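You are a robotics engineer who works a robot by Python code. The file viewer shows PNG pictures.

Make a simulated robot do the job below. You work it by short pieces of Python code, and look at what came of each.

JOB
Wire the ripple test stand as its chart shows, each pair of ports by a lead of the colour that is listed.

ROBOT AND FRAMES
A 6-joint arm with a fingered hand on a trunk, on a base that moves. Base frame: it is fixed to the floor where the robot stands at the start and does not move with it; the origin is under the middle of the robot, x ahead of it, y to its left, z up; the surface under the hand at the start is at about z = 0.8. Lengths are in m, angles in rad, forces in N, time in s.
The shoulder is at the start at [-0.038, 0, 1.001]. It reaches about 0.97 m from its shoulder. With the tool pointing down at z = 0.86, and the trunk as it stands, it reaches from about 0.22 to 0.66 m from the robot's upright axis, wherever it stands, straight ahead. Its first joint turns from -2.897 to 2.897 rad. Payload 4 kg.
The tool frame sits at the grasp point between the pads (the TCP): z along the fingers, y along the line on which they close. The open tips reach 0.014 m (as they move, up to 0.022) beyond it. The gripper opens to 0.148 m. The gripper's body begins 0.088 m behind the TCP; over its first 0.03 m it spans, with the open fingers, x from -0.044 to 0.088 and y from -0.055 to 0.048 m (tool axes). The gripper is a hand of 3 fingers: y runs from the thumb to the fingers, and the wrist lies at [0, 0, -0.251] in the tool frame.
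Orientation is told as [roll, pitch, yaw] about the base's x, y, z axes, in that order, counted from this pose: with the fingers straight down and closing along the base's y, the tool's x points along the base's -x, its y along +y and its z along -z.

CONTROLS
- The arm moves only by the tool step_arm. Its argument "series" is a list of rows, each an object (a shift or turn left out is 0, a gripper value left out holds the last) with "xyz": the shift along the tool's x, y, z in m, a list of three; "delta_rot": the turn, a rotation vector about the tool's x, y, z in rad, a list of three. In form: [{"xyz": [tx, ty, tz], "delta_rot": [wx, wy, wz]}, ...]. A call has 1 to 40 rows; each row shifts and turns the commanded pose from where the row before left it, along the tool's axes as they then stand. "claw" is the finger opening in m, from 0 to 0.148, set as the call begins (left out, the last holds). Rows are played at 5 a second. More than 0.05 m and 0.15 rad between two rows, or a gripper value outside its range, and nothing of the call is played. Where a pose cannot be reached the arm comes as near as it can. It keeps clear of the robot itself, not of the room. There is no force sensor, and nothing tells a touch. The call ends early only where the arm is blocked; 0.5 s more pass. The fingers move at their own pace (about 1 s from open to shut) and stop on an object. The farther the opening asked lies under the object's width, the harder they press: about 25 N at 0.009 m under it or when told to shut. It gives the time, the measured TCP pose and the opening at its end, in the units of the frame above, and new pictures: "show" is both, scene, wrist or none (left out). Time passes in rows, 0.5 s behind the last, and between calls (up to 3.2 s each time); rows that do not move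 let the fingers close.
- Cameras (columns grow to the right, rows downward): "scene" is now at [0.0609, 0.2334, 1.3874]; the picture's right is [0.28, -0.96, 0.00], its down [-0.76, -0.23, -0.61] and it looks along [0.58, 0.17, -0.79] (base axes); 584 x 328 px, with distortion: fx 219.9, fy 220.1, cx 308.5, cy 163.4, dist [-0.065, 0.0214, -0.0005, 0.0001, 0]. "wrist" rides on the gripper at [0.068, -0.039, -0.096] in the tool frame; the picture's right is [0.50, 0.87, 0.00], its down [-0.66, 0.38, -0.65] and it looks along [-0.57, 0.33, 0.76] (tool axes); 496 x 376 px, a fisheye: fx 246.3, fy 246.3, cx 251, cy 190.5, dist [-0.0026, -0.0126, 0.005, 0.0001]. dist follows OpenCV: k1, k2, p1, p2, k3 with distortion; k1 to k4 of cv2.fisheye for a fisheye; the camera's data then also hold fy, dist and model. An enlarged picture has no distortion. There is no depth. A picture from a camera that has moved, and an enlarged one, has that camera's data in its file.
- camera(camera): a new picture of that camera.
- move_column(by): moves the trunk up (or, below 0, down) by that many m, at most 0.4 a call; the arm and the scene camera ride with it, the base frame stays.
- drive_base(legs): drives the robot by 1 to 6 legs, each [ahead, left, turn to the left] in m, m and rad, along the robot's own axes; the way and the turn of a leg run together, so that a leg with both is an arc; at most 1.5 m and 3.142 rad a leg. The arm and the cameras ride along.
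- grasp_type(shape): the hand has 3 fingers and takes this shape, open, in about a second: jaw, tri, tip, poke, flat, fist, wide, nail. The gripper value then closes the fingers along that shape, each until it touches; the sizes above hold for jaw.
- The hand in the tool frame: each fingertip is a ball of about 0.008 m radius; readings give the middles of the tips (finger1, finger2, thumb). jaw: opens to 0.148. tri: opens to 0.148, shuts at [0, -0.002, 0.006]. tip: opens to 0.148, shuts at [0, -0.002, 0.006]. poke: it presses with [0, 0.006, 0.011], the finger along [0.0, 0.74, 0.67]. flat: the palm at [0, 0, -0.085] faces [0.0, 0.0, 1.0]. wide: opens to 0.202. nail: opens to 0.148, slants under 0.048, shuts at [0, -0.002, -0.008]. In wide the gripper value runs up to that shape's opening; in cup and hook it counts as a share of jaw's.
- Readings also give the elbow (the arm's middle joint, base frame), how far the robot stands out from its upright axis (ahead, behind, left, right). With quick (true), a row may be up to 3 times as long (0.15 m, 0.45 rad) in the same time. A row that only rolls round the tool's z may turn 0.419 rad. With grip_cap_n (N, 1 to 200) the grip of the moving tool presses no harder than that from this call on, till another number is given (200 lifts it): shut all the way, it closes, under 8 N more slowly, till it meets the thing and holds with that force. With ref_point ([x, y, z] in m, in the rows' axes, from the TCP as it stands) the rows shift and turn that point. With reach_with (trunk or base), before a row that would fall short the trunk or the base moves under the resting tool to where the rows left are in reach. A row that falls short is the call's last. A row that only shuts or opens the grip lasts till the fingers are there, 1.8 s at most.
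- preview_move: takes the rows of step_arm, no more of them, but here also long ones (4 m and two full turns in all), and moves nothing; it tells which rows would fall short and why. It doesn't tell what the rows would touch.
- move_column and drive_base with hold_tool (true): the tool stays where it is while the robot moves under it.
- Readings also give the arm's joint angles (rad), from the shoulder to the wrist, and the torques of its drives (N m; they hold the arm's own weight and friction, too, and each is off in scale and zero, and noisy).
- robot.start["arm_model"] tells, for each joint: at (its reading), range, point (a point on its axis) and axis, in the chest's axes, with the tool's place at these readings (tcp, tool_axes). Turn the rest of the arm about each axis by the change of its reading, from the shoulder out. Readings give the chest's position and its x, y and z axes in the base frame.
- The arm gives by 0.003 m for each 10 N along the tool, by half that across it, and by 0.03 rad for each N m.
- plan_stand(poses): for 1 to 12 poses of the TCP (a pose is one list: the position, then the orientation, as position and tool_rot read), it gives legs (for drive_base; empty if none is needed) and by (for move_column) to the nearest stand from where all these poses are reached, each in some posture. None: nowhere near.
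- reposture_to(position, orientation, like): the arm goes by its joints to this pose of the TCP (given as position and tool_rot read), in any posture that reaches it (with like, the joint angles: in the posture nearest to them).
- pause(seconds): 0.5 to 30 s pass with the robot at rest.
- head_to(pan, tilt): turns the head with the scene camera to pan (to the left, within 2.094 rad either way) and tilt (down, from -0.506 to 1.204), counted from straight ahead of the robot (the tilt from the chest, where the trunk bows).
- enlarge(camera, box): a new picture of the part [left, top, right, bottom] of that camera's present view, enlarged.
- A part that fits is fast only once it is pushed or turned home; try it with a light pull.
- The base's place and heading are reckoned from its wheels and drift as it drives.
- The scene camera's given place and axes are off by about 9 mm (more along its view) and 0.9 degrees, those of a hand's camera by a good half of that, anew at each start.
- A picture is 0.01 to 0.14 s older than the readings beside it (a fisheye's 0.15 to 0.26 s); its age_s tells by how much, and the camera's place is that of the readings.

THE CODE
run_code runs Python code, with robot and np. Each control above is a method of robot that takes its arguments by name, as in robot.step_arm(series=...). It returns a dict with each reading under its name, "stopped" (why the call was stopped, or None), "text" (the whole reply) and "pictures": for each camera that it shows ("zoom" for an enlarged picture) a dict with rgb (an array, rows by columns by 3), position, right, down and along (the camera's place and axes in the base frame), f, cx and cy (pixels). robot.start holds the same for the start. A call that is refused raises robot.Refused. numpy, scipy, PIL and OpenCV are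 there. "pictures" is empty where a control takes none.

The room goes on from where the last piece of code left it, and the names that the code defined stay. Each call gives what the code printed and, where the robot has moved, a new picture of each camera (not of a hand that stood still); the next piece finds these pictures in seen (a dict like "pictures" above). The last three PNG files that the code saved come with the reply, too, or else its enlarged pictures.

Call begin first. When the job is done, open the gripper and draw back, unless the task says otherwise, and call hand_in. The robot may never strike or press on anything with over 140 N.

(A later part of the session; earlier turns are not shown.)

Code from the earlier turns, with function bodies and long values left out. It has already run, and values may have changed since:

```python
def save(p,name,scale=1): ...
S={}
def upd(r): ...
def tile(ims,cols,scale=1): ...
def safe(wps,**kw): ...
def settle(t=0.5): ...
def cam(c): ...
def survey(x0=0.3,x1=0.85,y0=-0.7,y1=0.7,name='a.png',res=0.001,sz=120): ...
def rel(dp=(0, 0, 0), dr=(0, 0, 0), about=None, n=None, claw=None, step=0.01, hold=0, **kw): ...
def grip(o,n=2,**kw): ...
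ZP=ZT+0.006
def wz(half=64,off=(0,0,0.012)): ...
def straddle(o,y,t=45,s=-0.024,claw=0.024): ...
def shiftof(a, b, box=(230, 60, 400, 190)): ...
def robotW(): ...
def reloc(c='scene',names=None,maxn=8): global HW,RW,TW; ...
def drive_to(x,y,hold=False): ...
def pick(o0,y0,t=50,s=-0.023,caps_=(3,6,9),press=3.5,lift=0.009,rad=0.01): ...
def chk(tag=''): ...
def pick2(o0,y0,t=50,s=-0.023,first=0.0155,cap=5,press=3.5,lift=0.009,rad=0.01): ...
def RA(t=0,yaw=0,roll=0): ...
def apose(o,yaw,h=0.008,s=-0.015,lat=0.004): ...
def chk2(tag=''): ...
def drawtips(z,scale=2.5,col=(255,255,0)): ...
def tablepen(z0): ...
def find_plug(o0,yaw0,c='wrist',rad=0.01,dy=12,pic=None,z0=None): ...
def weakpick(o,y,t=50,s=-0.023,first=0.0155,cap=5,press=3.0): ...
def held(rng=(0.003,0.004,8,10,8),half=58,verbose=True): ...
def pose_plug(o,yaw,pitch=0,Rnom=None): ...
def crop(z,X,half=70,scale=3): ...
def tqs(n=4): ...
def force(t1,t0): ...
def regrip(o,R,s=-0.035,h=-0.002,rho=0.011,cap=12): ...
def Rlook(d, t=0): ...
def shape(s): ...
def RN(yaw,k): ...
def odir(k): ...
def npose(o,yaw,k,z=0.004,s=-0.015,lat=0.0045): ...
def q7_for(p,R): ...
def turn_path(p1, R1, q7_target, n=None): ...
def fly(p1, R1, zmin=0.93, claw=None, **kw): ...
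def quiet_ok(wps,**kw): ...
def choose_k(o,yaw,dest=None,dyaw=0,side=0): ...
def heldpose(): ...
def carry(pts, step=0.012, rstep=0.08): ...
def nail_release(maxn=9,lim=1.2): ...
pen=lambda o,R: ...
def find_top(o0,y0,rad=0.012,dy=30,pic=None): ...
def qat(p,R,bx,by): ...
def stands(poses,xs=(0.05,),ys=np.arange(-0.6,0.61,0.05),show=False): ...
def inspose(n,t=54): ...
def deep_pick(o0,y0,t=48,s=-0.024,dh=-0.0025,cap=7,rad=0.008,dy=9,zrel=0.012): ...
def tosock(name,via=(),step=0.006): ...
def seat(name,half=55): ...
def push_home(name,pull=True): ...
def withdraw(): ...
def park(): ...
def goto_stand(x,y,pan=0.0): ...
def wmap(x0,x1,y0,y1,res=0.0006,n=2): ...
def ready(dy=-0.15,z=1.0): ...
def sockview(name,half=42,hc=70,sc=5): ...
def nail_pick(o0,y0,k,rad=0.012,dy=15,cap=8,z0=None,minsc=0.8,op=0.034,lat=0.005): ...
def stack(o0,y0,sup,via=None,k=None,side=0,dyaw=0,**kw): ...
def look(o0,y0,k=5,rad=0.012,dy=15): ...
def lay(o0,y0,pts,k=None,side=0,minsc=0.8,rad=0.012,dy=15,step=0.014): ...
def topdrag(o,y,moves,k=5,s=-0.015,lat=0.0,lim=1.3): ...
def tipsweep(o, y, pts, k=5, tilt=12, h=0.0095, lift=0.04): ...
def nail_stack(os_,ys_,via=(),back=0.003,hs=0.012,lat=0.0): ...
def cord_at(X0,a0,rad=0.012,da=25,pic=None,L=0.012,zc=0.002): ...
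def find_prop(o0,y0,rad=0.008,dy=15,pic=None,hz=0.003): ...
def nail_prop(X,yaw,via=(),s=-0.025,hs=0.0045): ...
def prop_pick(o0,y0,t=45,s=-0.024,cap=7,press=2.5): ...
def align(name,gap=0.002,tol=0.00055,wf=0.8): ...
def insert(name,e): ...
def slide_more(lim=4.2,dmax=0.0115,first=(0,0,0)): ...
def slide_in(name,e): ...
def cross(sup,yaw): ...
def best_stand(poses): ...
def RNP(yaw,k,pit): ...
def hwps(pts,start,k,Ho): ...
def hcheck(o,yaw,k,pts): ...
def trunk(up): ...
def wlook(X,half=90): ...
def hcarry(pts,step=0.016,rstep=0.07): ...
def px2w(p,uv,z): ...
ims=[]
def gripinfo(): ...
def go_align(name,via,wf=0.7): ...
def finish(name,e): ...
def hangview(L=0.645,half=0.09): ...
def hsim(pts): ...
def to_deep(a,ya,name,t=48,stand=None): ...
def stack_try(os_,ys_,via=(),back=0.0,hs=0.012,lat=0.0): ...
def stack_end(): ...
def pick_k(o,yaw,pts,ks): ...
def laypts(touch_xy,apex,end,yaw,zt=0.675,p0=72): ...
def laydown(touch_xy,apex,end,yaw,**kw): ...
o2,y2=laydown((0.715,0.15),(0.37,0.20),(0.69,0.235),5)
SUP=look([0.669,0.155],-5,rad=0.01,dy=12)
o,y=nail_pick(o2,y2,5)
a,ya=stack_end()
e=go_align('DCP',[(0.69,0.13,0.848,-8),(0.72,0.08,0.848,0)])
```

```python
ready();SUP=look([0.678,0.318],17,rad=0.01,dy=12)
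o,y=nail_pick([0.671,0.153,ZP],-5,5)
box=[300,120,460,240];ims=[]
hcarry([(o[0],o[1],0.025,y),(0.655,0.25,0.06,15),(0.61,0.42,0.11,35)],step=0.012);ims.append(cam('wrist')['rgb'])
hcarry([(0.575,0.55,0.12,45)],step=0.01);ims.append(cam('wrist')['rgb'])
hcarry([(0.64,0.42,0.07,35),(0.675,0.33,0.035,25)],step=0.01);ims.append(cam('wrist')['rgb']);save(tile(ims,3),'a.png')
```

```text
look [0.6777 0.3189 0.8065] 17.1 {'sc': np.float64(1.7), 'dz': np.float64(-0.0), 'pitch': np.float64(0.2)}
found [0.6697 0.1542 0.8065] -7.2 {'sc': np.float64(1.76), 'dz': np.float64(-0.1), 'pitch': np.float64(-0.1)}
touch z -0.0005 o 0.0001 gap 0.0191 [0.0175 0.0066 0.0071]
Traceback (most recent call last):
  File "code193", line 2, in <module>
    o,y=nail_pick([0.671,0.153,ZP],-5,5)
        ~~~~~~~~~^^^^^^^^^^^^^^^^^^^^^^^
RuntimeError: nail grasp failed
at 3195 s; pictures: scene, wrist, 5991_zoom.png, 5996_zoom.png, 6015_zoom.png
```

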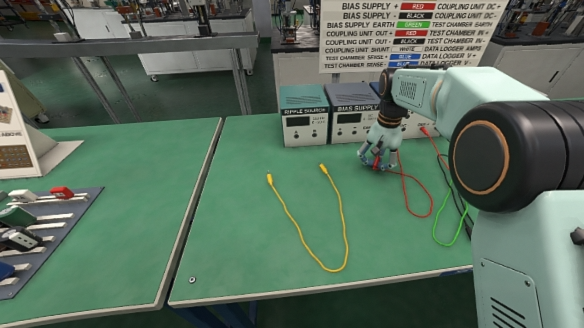

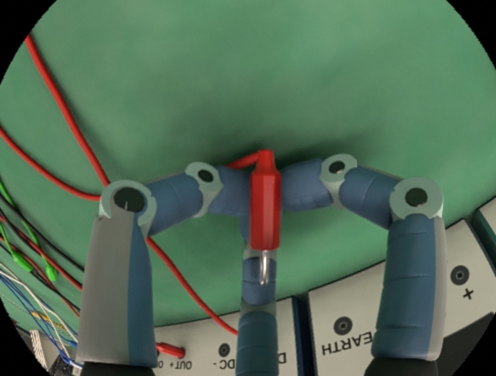

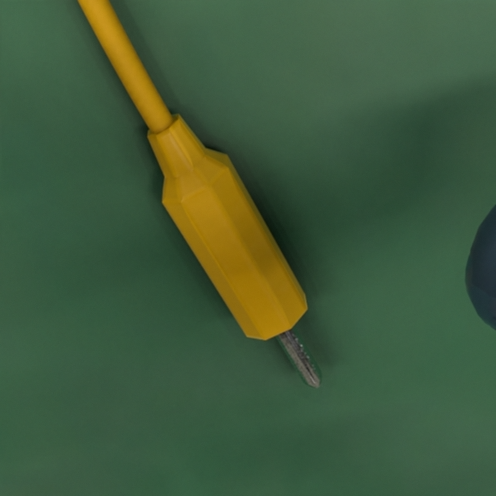

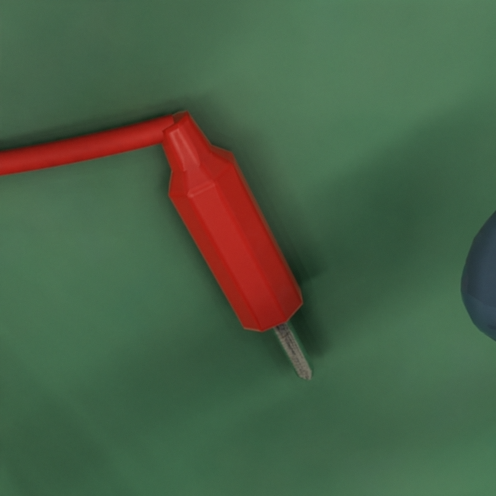

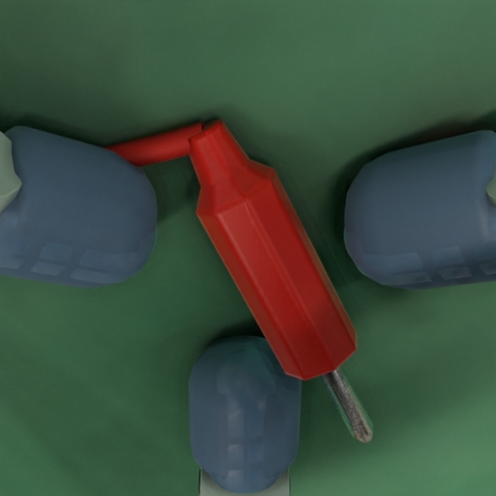

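```python
def unbasket(o0,y0):
    rel([0,0,-0.0105],step=0.003);settle();grip(0.008,3,grip_cap_n=200);grip(0.014,3);grip(0.02,3);grip(0.028,3);grip(0.036,3);settle()
    rel([0,0,0.05],step=0.008);grip(0.075);settle()
    ob,yb,inf=find_plug(o0,y0,rad=0.025,dy=42);print(ob,yb,inf);save(S['ov'],'a.png',0.7);return ob,yb
ob,yb=unbasket([0.668,0.148],-20)
```

```text
[0.6613 0.1501 0.8065] -17.02779642011966 {'sc': np.float64(1.89), 'dz': np.float64(-0.6), 'pitch': np.float64(0.5)}
at 3206 s; pictures: scene, wrist, a.png
```

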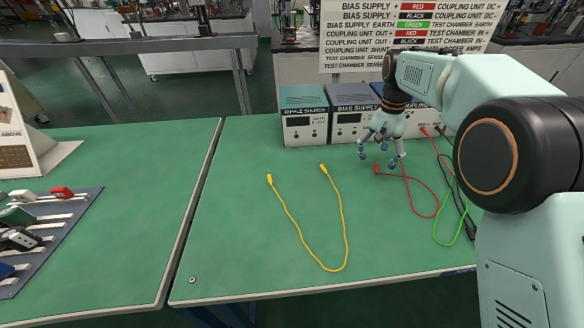

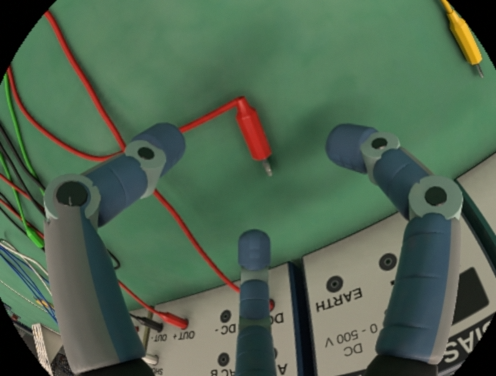

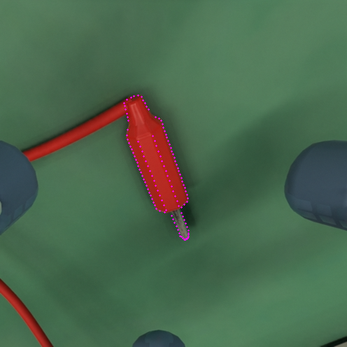

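```python
o,y=nail_pick(ob,yb,4)
ims=[]
hcarry([(o[0],o[1],0.025,y),(0.655,0.25,0.06,15),(0.61,0.42,0.11,35)],step=0.012);ims.append(cam('wrist')['rgb'])
hcarry([(0.575,0.55,0.12,45)],step=0.01);ims.append(cam('wrist')['rgb'])
hcarry([(0.64,0.42,0.07,35),(0.675,0.33,0.035,25)],step=0.01);ims.append(cam('wrist')['rgb']);save(tile(ims,3),'a.png')
```

```text
found [0.6627 0.1509 0.8065] -16.7 {'sc': np.float64(1.7), 'dz': np.float64(-0.2), 'pitch': np.float64(-0.1)}
touch z -0.0012 o 0.0133 gap 0.0231 [0.0099 0.0129 0.017 ]
at [0.609 0.419 0.109] o 0.0133 gap 0.0221
at [0.574 0.55  0.121] o 0.0131 gap 0.0221
at [0.674 0.328 0.036] o 0.0131 gap 0.0227
at 3242 s; pictures: scene, wrist, a.png
```

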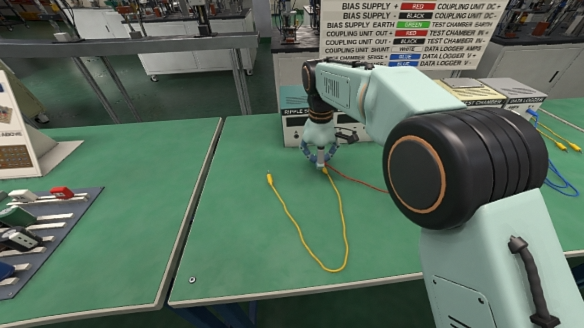

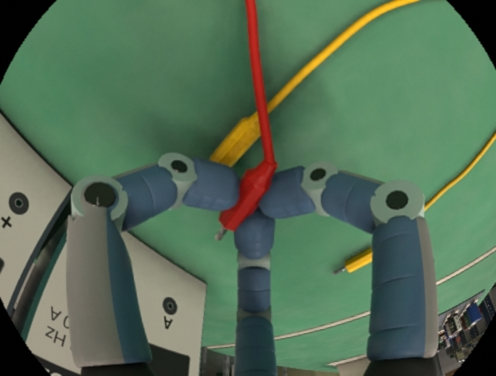

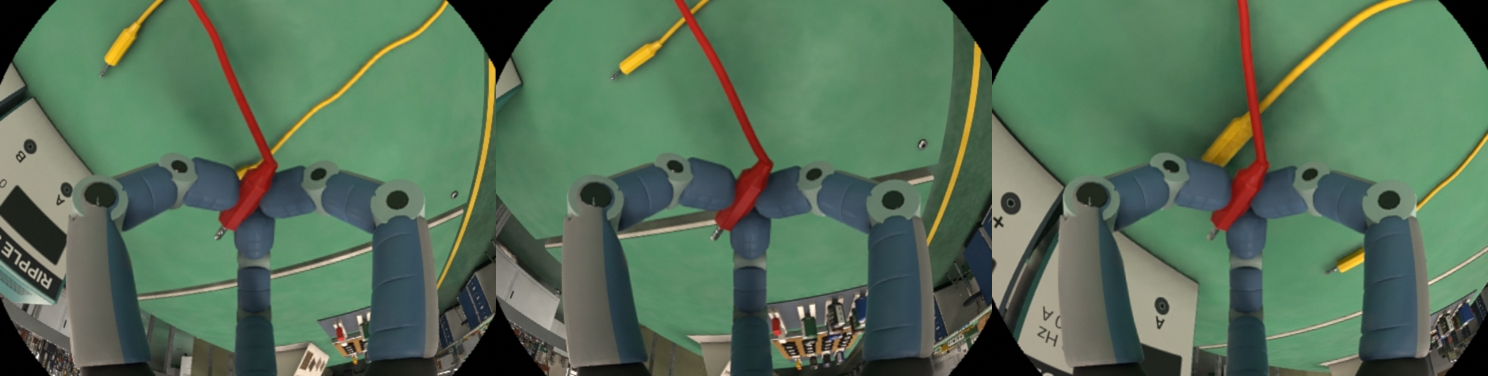

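```python
os_,ys_,inf=find_plug(SUP[0],SUP[1],rad=0.006,dy=6);print(os_,ys_,inf)
stack_try(SUP[0],SUP[1]+2,via=[(SUP[0][0]-0.004,SUP[0][1]-0.008,0.022,20)],back=0.001)
```

```text
[0.6785 0.3181 0.8065] 16.88759591435239 {'sc': np.float64(1.76), 'dz': np.float64(0.4), 'pitch': np.float64(0.3)}
carried [0.6767 0.3176 0.8264] o 0.0132 gap 0.0224
stack at [0.6754 0.3195 0.8199] 18.9 target [0.6767 0.3185 0.8065]
at 3252 s; pictures: scene, wrist, a.png
```

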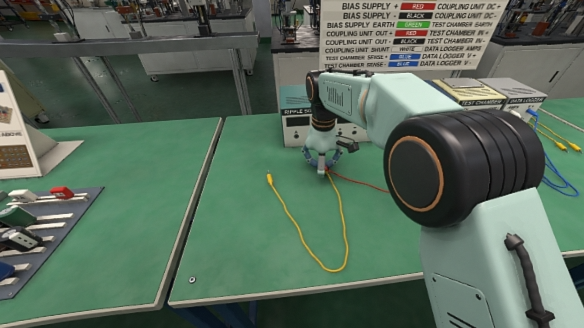

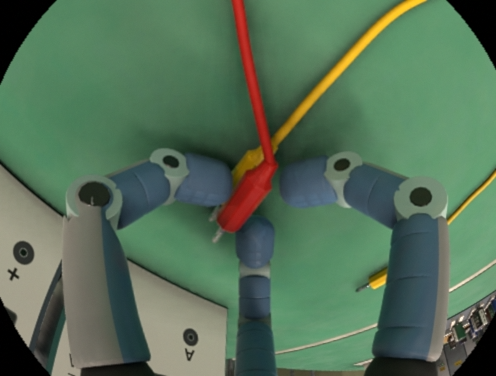

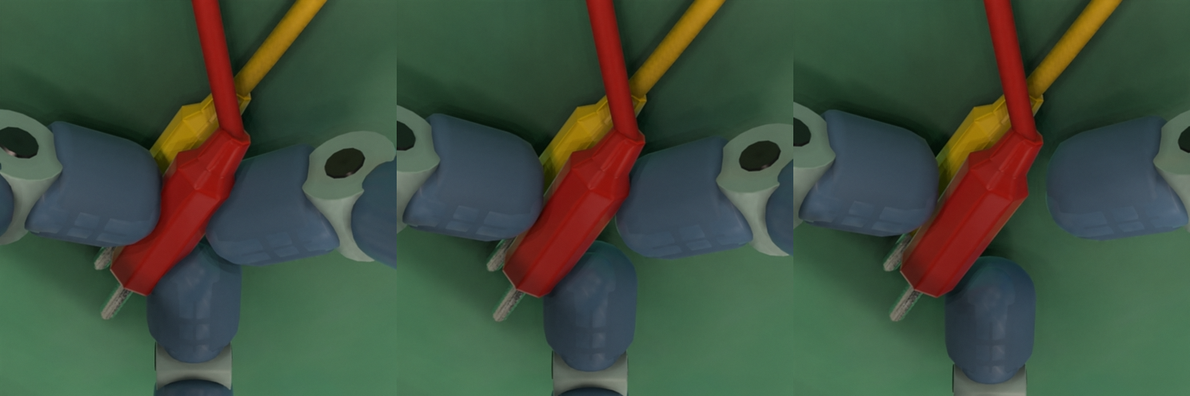

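```python
a,ya=stack_end()
to_deep(a,ya,'BP')
sc=deep_pick(a,ya,dh=-0.004)
e=go_align('BP',[(0.70,0.30,0.848,10),(0.725,0.25,0.848,0)])
```

```text
top [0.6796 0.3201 0.8184] [-3.7 -0.5 20.5] sc 1.69
[[1.77, 0.06, 0.6], [1.6, 0.06, 0.55], [1.46, 0.0, 0.55], [1.39, 0.06, 0.65]]
robot [ 0.0556  0.596  -0.0004] [0.536, 0.311, 0.342, 0.26]
reloc ['A', 'B', 'BP', 'ACB', 'TE'] d mm [-2.4 -2.7 -0. ] yaw -0.0048 rms 0.21 robot [0.0559 0.5953 0.0043]
top [0.6797 0.3207 0.8186] [-0.8 -0.1 20.6] sc 1.82
around z 0.8248 tiph [0.032  0.0174 0.016 ] rho [0.0123 0.0125 0.0159] tz [0.0022 0.003  0.0039] o 0.0213 tq [-16.31, -5.52] -0.04 tilt 47.8
closed z 0.8247 tiph [0.0318 0.0172 0.0158] rho [0.0123 0.0125 0.0159] tz [0.0022 0.003  0.0039] o 0.0228 tq [-16.62, -5.3] 0.07 tilt 47.8
held [0.6794 0.3193 0.8278] [-3.1  3.  19.1] sc 1.57 side s,y,h [-25.2 -10.2  -0.  -25.8  15.   -0.2] top [-13.2   1.   14.9] o 0.0188
grip h -0.2 s -25.5
held [0.6989 0.3012 0.8502] [-4.8  0.5 11.9] sc 1.71 side s,y,h [-24.5 -10.7  -0.9 -25.4  15.   -0.6] top [-13.3   0.3  14.3] o 0.0188
held [0.7252 0.2519 0.8481] [-2.   0.3  2.3] sc 1.64 side s,y,h [-25.1 -11.6  -1.1 -25.3  15.3  -0.2] top [-14.    0.8  15.5] o 0.0179
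held [0.7383 0.2397 0.847 ] [-4.7 -0.2 -0.8] sc 1.51 side s,y,h [-25.3 -10.9   0.4 -25.2  14.6  -0.2] top [-13.6  -0.4  14.6] o 0.0183
e[-11.3   0.8   2. ] p[-7.3 -8.7] r145 df3.3 py[0. 0.] | e[-6.7  0.3 -0.1] p[-4.6 -6.6] r145 df3.5 py[-0.  0.] | e[-1.8  1.4  1.6] p[-0.1 -0.3] r145 df3.5 py[-0.  1.] 4
at 3301 s; pictures: scene, wrist, b.png, a.png
```

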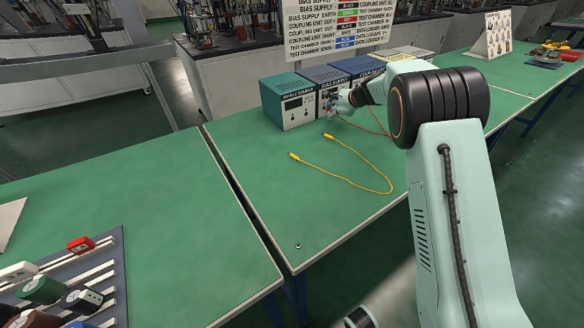

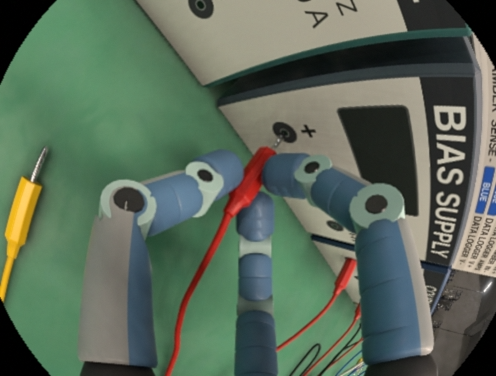

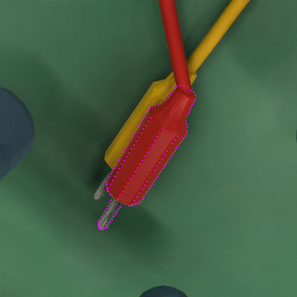

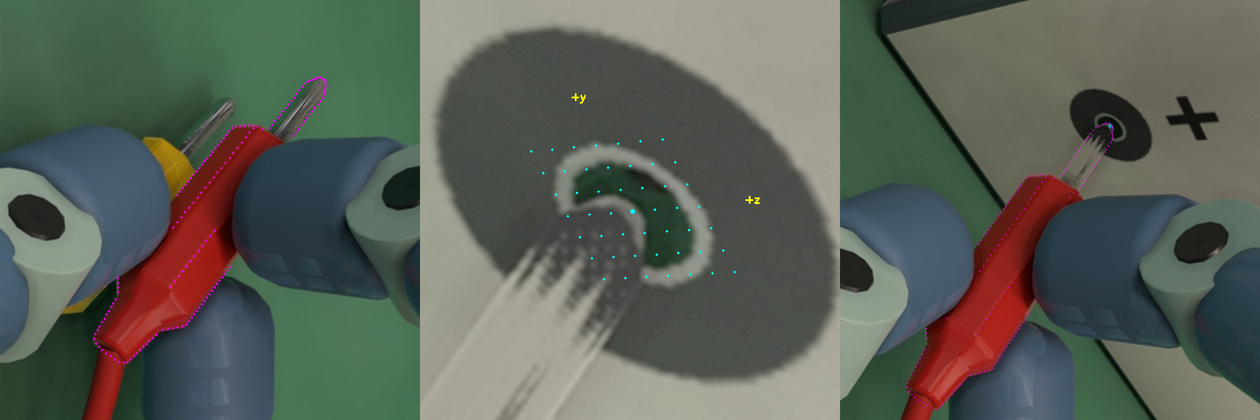

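```python
rel([0,0,0.0006]);settle()
if finish('BP',e):
    ready();goto_stand(0.06,0.0,-0.1);park();survey(0.33,0.86,-0.25,0.52,name='b.png',res=0.0007)
```

```text
0.9 [-0.9  0.6  0.4] | 1.8 [ 0.1 -0.3 -0. ] | 2.3 [-0.5  0.1  0.1] | 4.4 [-0.   0.3  0.4] | 5.2 [-0.1  0.9  0.5] | 7.3 [-0.3  0.6  0.3] | 8.9 [ 0.9  1.  -0.6] | 10.9 [ 1.   0.9 -1.4] | 12.2 [ 2.   0.8 -0.5] | 0.0154
BP gap mm 7.0 lat [-0.8 -1. ] rpy [-4.7 -5.6  3.4] sc 1.62 disc True
regrip [-3.7 -2.1 -6.1] 0.0131 [0.0145 0.0072 0.0145] [[-22.1, -2.1, 13.9], [-35.3, -7.0, 0.3], [-35.6, 12.3, -0.5]]
push [(4.5, 5.7), (5.5, 7.7), (7.6, 5.9), (9.5, 5.4), (9.8, 8.2), (10.2, 10.6), (10.6, 13.5)]
pull [(8.7, 6.0), (8.3, 2.0), (9.0, -0.7), (8.6, -2.6)]
BP gap mm -0.1 lat [-0.2 -0. ] rpy [ 0.1  0.6 -0.6] sc 1.65 disc True
['AMP', 'BP', 'DCP', 'IM', 'IP', 'OM', 'OP', 'SH', 'SM', 'SP', 'VM', 'VP']
robot [ 0.0587 -0.0023 -0.0127] [0.432, 0.311, 0.363, 0.26]
reloc ['ACA', 'ACB', 'BM', 'BE', 'B', 'DCM', 'A', 'TE'] d mm [  2.1 -11.5  -0.1] yaw -0.0088 rms 0.19 robot [ 0.0575  0.0028 -0.0039]
at 3366 s; pictures: scene, wrist, a.png, b.png
```

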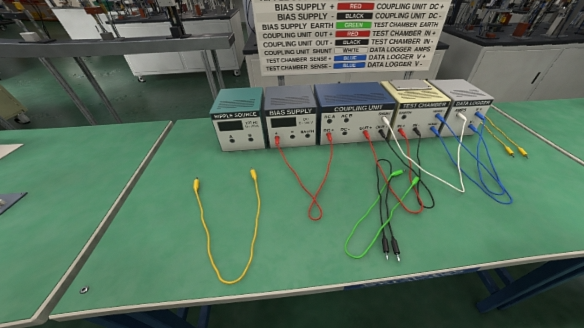

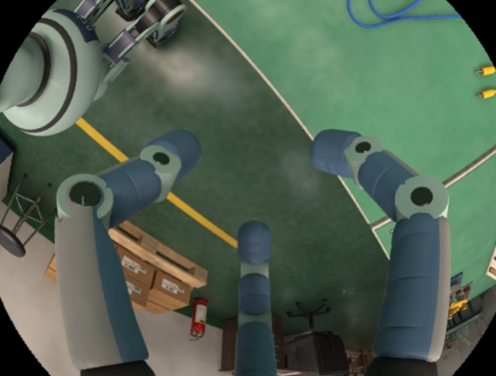

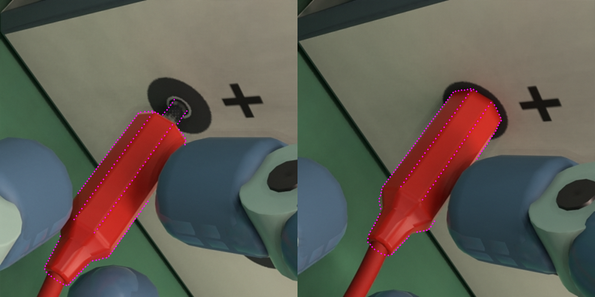

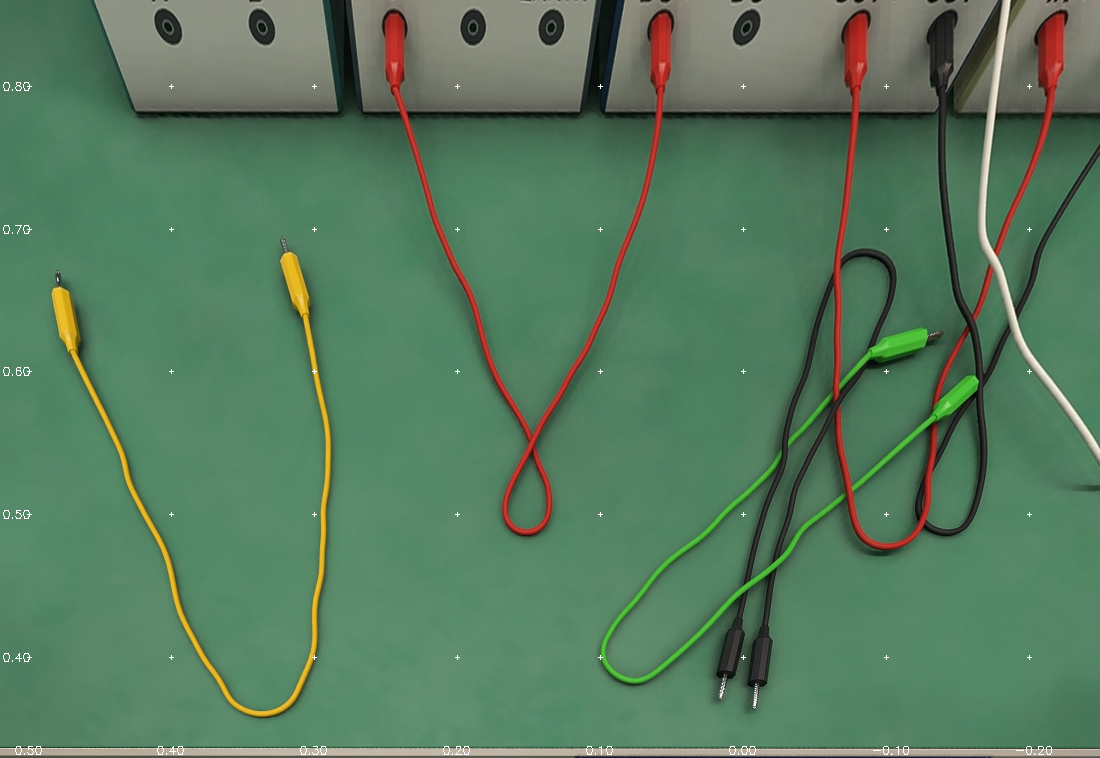

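```python
ready();shape('nail')
p,R=npose([0.425,0.03,ZP],0,5,z=0.075);fly(p,R,claw=0.075)
tipsweep([0,0,0],0,[(0.411,0.068),(0.404,0.10),(0.40,0.18),(0.40,0.262),(0.40,0.25)],h=0.008)
park();survey(0.33,0.80,-0.25,0.42,res=0.0008)
```

```text
off [ 1.4 -0.9  0.3] tips h [0.016 0.03  0.03 ]
at 3399 s; pictures: scene, wrist, a.png
```

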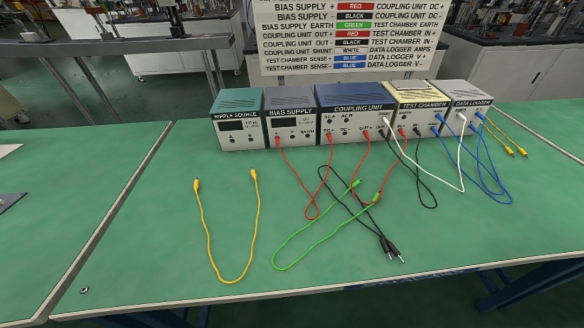

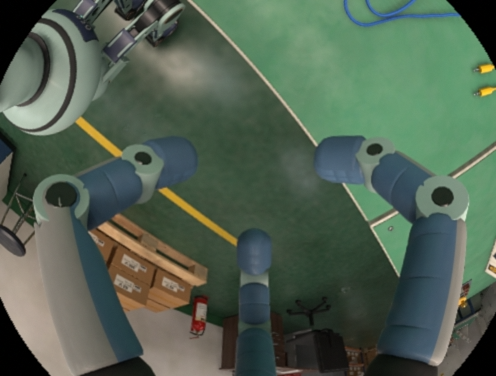

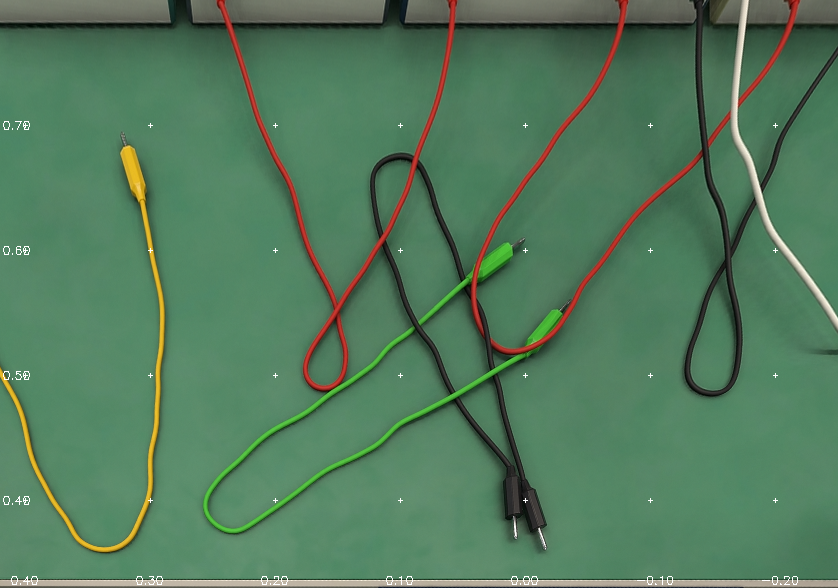

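```python
p,R=npose([0.425,0.19,ZP],0,5,z=0.075);fly(p,R,claw=0.075)
tipsweep([0,0,0],0,[(0.402,0.228),(0.40,0.26),(0.395,0.36),(0.397,0.345)],h=0.008)
park();survey(0.33,0.80,-0.25,0.55,res=0.0008)
```

```text
off [1.7 0.6 1.5] tips h [0.014 0.028 0.03 ]
at 3424 s; pictures: scene, wrist, a.png
```

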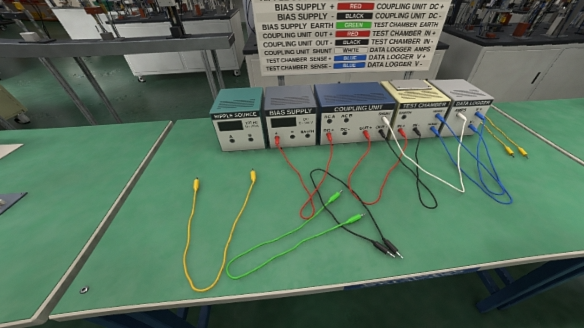

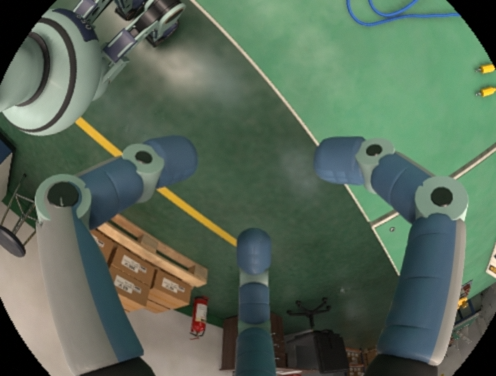

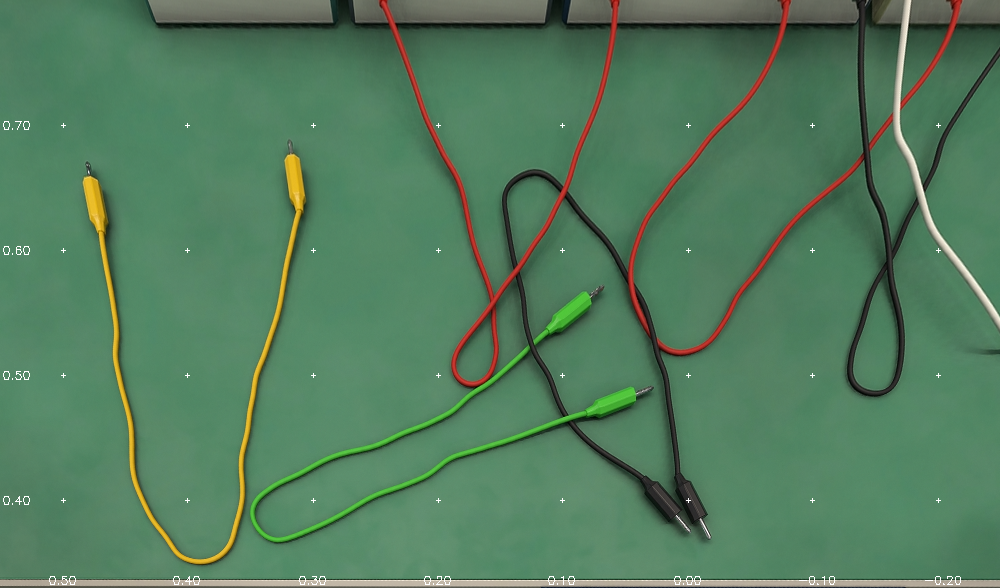

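```python
trunk(True);goto_stand(0.06,0.2,-0.1)
P1=[(0.485,0.05,0.03,-75),(0.45,0.2,0.2,-50,0),(0.44,0.30,0.33,-10,15),(0.46,0.30,0.46,12,45),(0.48,0.26,0.6,8,65),(0.50,0.22,0.76,0,75)]
k=pick_k([0.485,0.041],-75,P1,(5,))
o,y=nail_pick([0.485,0.041,ZP],-75,k)
hcarry(P1[:2]);A=wz(110,(0,0,0.01))['rgb'];hcarry(P1[2:4],step=0.012);hcarry(P1[4:],step=0.008);settle(1)
B=survey(0.33,0.80,-0.2,0.40,res=0.0008);save(np.hstack([A,B[:496]]),'a.png')
```

```text
chest [-0.005   0.0067  1.0828]
robot [ 0.0577  0.2047 -0.0039] [0.439, 0.301, 0.343, 0.26]
reloc ['A', 'B', 'BM', 'ACA', 'BE', 'ACB', 'DCM', 'TE'] d mm [-0.7  2.5 -0. ] yaw -0.002 rms 0.14 robot [ 0.0582  0.2007 -0.0019]
k 5 True q7 -0.55 0.4 end -0.41 q6min 0.51
found [0.4837 0.0444 0.8065] -68.6 {'sc': np.float64(1.87), 'dz': np.float64(-0.1), 'pitch': np.float64(-0.1)}
touch z -0.0009 o 0.0102 gap 0.0211 [0.0142 0.01   0.0133]
at [0.449 0.2   0.2  ] o 0.01 gap 0.0211
at [0.46  0.299 0.46 ] o 0.01 gap 0.0207
at [0.501 0.223 0.76 ] o 0.009 gap 0.0211
at 3476 s; pictures: scene, wrist, a.png
```

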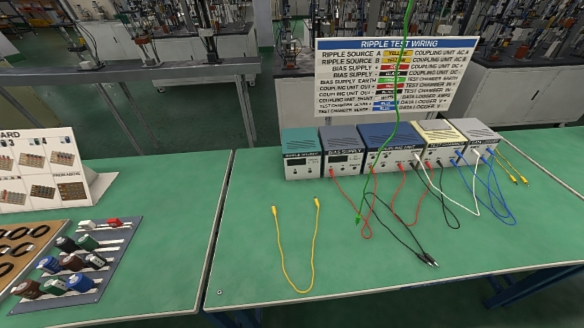

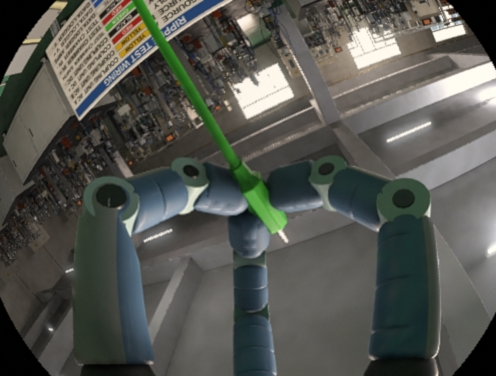

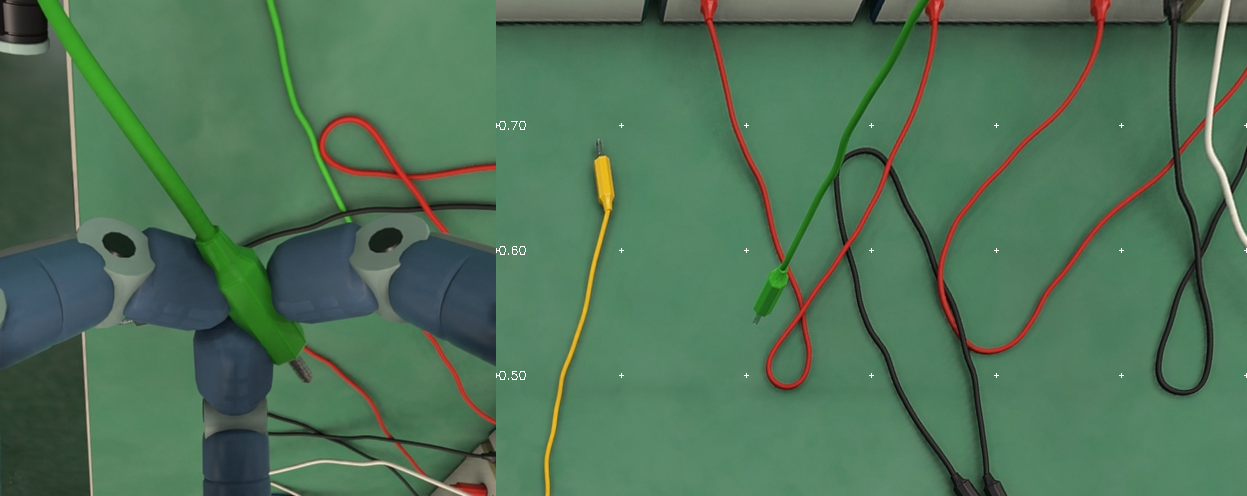

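```python
drive_to(0.06,0.32);reloc('scene')
o2,y2=laydown((0.71,0.395),(0.36,0.30),(0.68,0.255),-6)
SUP=look([0.675,0.316],7,rad=0.012,dy=12)
save(wmap(0.56,0.76,0.17,0.52,res=0.0005),'a.png')
```

```text
robot [0.064  0.3235 0.0001] [0.449, 0.301, 0.343, 0.26]
reloc ['A', 'B', 'BM', 'ACA', 'BE', 'ACB', 'DCM', 'TE'] d mm [0.7 0.  0. ] yaw -0.0015 rms 0.17 robot [0.063  0.3224 0.0017]
sim ok True res 0.0 margins [2.7379 0.7582 0.1876 2.6683 1.0597 2.4605] jump 0.08 qend [ 0.1103  0.8276  0.      1.2008  0.0224  0.9475 -0.5393]
q6 min 0.5 q7 -0.54 -0.37
at [0.71  0.395 0.701] o 0.01 gap 0.0208
at [0.597 0.365 0.614] o 0.0094 gap 0.0211
at [0.679 0.255 0.031] o 0.0101 gap 0.0211
at [0.681 0.254 0.005] o 0.0101 gap 0.0211
set down [0.6811 0.2542 0.8067] -6.2
laid [0.6809 0.2521 0.8065] -5.9 {'sc': np.float64(1.73), 'dz': np.float64(-0.3), 'pitch': np.float64(0.9)}
look [0.6711 0.3164 0.8065] 8.3 {'sc': np.float64(1.76), 'dz': np.float64(0.9), 'pitch': np.float64(0.0)}
at 3529 s; pictures: scene, wrist, a.png
```

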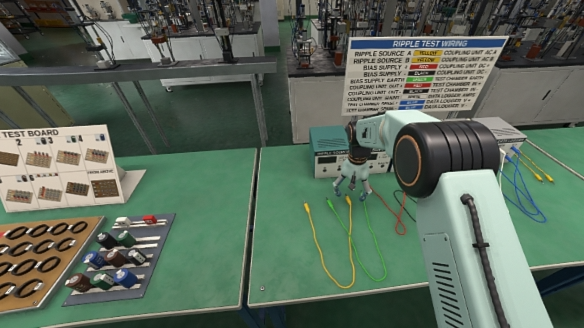

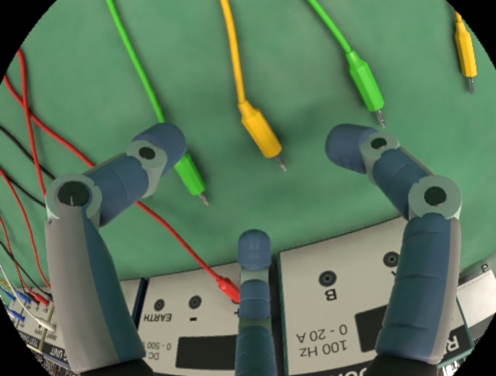

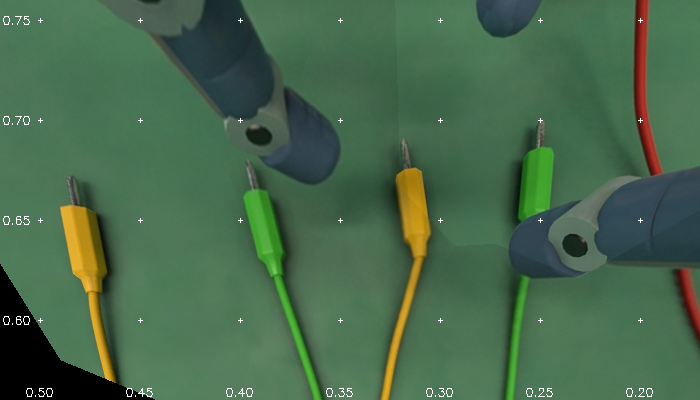

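```python
o,y=nail_pick(o2,y2,5)
stack_try(SUP[0],SUP[1]-1,via=[(o[0],o[1],0.022,y),(SUP[0][0]-0.003,SUP[0][1]+0.012,0.022,8)],back=0.0)
```

```text
found [0.6802 0.252  0.8065] -5.8 {'sc': np.float64(1.76), 'dz': np.float64(-0.3), 'pitch': np.float64(0.9)}
touch z -0.0017 o 0.0127 gap 0.0204 [0.0142 0.0103 0.0112]
carried [0.6696 0.3166 0.8267] o 0.0116 gap 0.0204
stack at [0.6714 0.318  0.8182] 7.7 target [0.6711 0.3164 0.8065]
at 3560 s; pictures: scene, wrist, a.png
```

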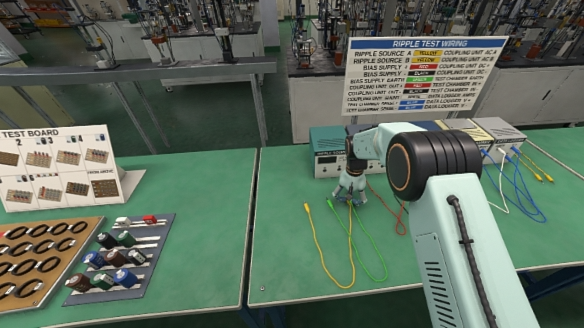

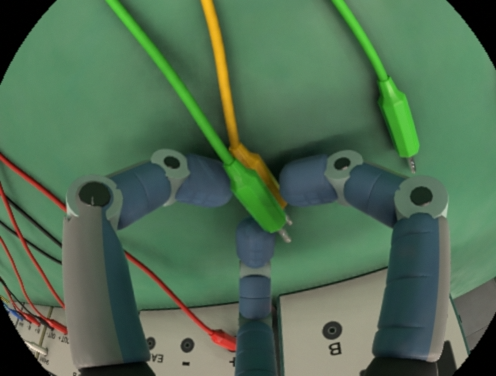

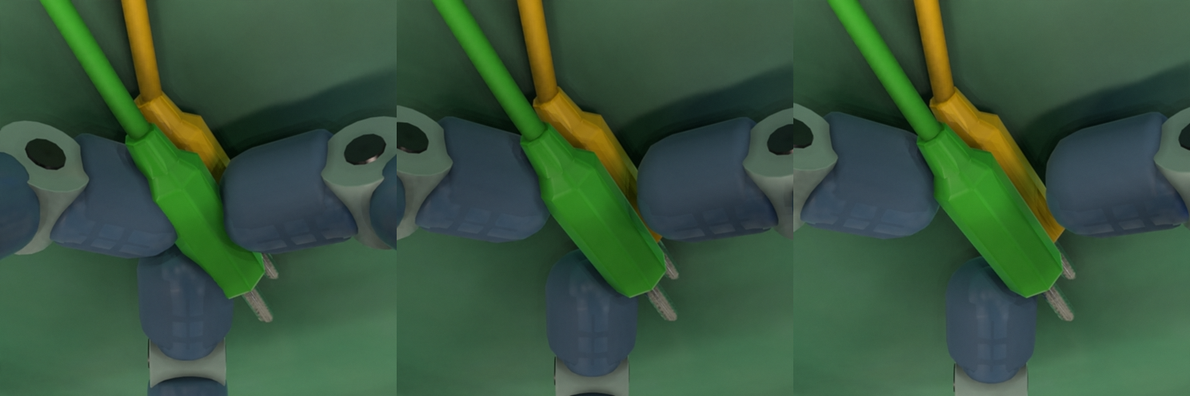

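```python
a,ya=stack_end()
to_deep(a,ya,'BP',stand=(0.06,0.60))
sc=deep_pick(a,ya,dh=-0.004)
h,s=gripinfo();print(h,s);assert h<0.0005
def via_pts(via,step=0.006):
    for v in via:
        p,R=pose_plug(np.array(v[:3]),v[3]);safe([(p,R)],step=step,rstep=0.04);settle()
        o,R,sc=held()
        if sc<0.8: raise RuntimeError('lost')
via_pts([(0.67,0.30,0.87,5),(0.665,0.27,0.925,0)])
print(best_stand([inspose('TE')]))
drive_to(0.06,0.38);held();drive_to(0.06,0.17);held();upd(robot.head_to(pan=-0.2,tilt=0.72));settle();reloc('scene');save(S['ov'],'b.png',0.6)
```

```text
top [0.6698 0.3142 0.8189] [-1.5 -0.1  7.8] sc 1.64
chest [0.0168 0.3207 0.884 ]
robot [0.06   0.5972 0.0007] [0.534, 0.312, 0.343, 0.26]
reloc ['A', 'B', 'BE', 'TE'] d mm [-1.1 -1.4 -0. ] yaw -0.0017 rms 0.14 robot [0.0604 0.5974 0.0023]
top [0.6703 0.3157 0.8185] [-2.6  0.1  7.5] sc 1.78
around z 0.8237 tiph [0.0306 0.0165 0.0142] rho [0.0141 0.0126 0.0153] tz [0.0047 0.004  0.0041] o 0.0216 tq [-15.23, -5.32] 0.08 tilt 48.2
closed z 0.8240 tiph [0.031  0.0169 0.0149] rho [0.0141 0.0126 0.0152] tz [0.0047 0.004  0.0043] o 0.02 tq [-14.77, -5.25] -0.08 tilt 48.3
held [0.6708 0.3162 0.8271] [-0.2  8.4  6.1] sc 1.63 side s,y,h [-24.2 -11.4  -1.8 -24.4  12.3  -3. ] top [-14.6   0.4  12.6] o 0.0162
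-0.0023827334754366034 -0.024295158818773362
held [0.6712 0.3014 0.8713] [-1.4 -1.7  6.7] sc 1.53 side s,y,h [-24.5 -11.4  -2.1 -24.9  12.9  -2.5] top [-14.3  -0.2  13.5] o 0.0158
held [0.6641 0.269  0.924 ] [-0.9  2.7  0. ] sc 1.63 side s,y,h [-24.3 -11.4  -2.2 -24.6  12.8  -2.8] top [-14.8  -0.9  13.3] o 0.0152
[[1.82, 0.06, 0.15], [1.8, 0.06, -0.5], [1.6, 0.06, 0.1], [1.55, 0.06, -0.55]]
(np.float64(1.8152731386248258), 0.06, np.float64(0.1500000000000008))
robot [ 0.0609  0.375  -0.0047] [0.601, 0.312, 0.362, 0.384]
held [0.6641 0.044  0.9256] [-1.   2.8 -0.8] sc 1.61 side s,y,h [-24.2 -11.5  -2.3 -24.7  12.7  -2.9] top [-14.8  -0.9  13.2] o 0.0152
robot [ 0.0585  0.1648 -0.0067] [0.601, 0.312, 0.363, 0.383]
held [ 0.6604 -0.165   0.9243] [-0.8  2.8 -1.3] sc 1.41 side s,y,h [-24.2 -11.5  -2.2 -24.8  12.7  -2.9] top [-14.9  -0.8  13.3] o 0.0152
reloc ['B', 'A', 'BM', 'ACA', 'BE', 'ACB', 'DCM', 'TE'] d mm [ -1.3 -10.3  -0.1] yaw -0.0083 rms 0.19 robot [0.0593 0.169  0.0016]
at 3613 s; pictures: scene, wrist, a.png, b.png
```

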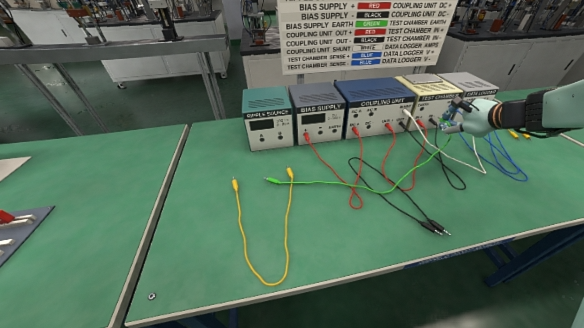

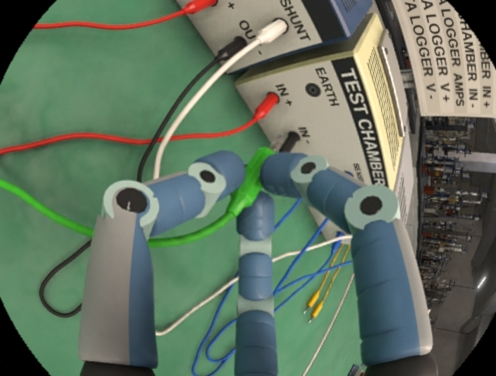

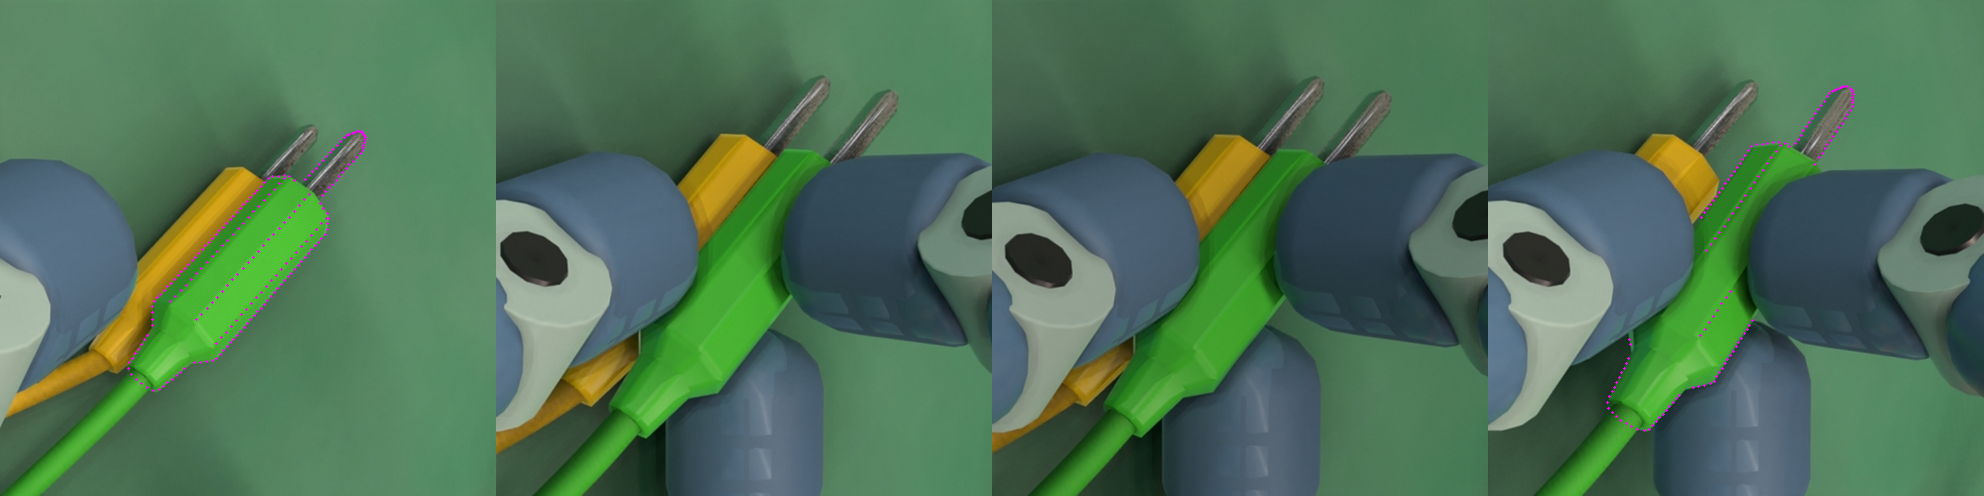

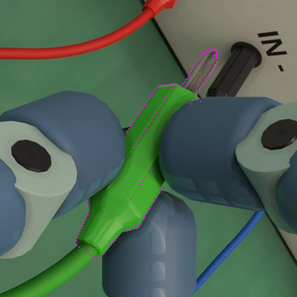

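```python
e=go_align('TE',[(0.71,-0.18,0.912,0)])
```

```text
grip h -2.5 s -24.5
held [ 0.7108 -0.1804  0.9117] [-1.8  0.3 -0.7] sc 1.67 side s,y,h [-24.  -11.6  -2.6 -24.8  12.6  -2.9] top [-14.8  -1.   13.1] o 0.0152
held [ 0.7398 -0.1804  0.8955] [-5.1 -0.6  1. ] sc 1.59 side s,y,h [-24.6 -10.8  -2.2 -25.2  13.4  -1.2] top [-15.2  -1.2  13.9] o 0.0152
e[-12.5   1.4   2.2] p[-6.6 -7.6] r148 df1.8 py[ 0. -0.] | e[-0.8  1.5  2.8] p[0.9 2. ] r148 df4.6 py[-3.  2.] | e[-1.2  2.4  2.5] p[1.6 1.5] r147 df6.5 py[-6.  5.] 9
at 3629 s; pictures: scene, wrist, a.png
```

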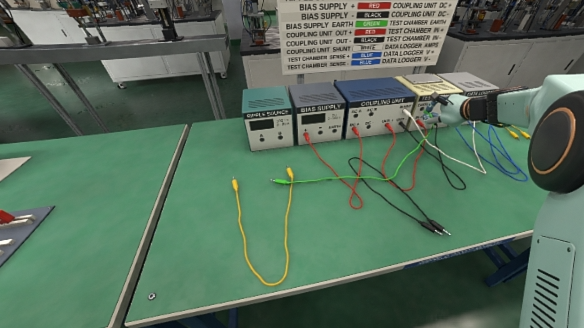

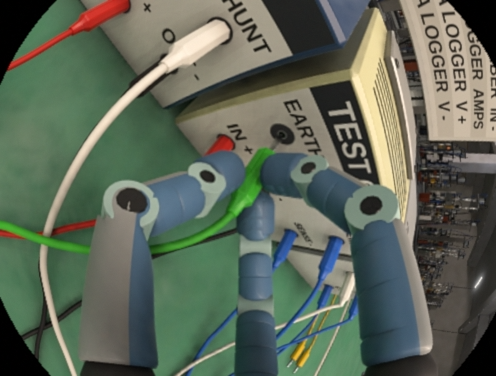

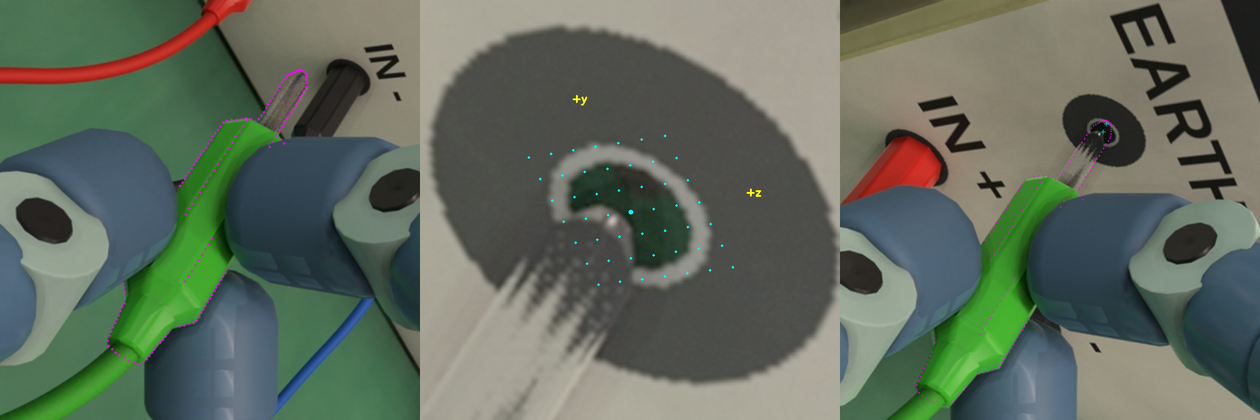

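```python
rel([0,0.0005,0.0012]);settle();save(sockview('TE'),'a.png',0.6)
```

```text
at 3630 s; pictures: scene, wrist, a.png
```

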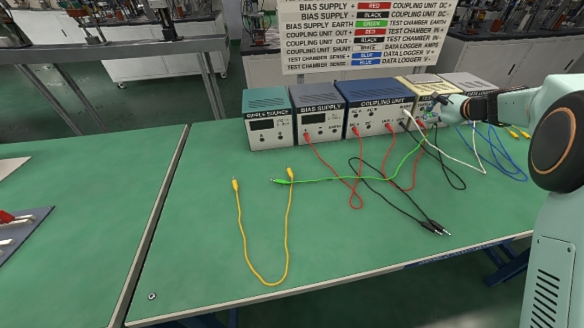

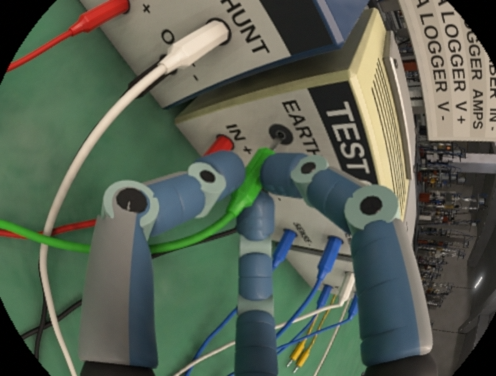

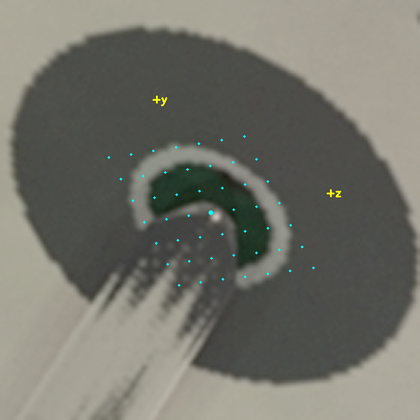

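```python
if finish('TE',np.array([-0.0023,0,0])):
    park();upd(robot.head_to(pan=-0.2,tilt=0.78));settle();survey(0.33,0.86,-0.25,0.55,name='b.png',res=0.0008)
```

```text
-1.3 [-0.8  0.8  0.1] | 0.1 [-1.   0.6  0.2] | 0.8 [-1.   0.8  0.2] | 4.7 [-0.9  0.4  0.2] | 4.4 [1.2 0.  0.4] | 5.4 [ 1.   0.3 -0.3] | 7.7 [ 1.1  0.3 -0.4] | 10.1 [ 1.4  0.2 -0.4] | 10.9 [ 0.4  0.8 -0.6] | 12.0 [ 2.7  0.3 -0.4] | 0.0163
TE gap mm 5.6 lat [-0.2 -0.4] rpy [-2.4 -1.2  0. ] sc 1.72 disc True
regrip [-3.   0.6 -0.3] 0.0048 [0.0096 0.0118 0.0114] [[-28.0, -0.3, 12.3], [-37.2, -9.5, -0.9], [-37.3, 10.2, -0.0]]
push [(3.7, 7.3), (3.9, 9.4), (6.6, 5.8), (8.0, 8.0), (8.3, 11.5), (9.0, 13.5)]
pull [(8.3, 5.6), (8.1, 2.9), (7.2, -1.0), (6.7, -2.9)]
TE gap mm -0.0 lat [-0.1 -0.1] rpy [-1.7 -0.5 -0.2] sc 1.79 disc True
['AMP', 'BP', 'DCP', 'IM', 'IP', 'OM', 'OP', 'SH', 'SM', 'SP', 'TE', 'VM', 'VP']
at 3683 s; pictures: scene, wrist, a.png, b.png
```

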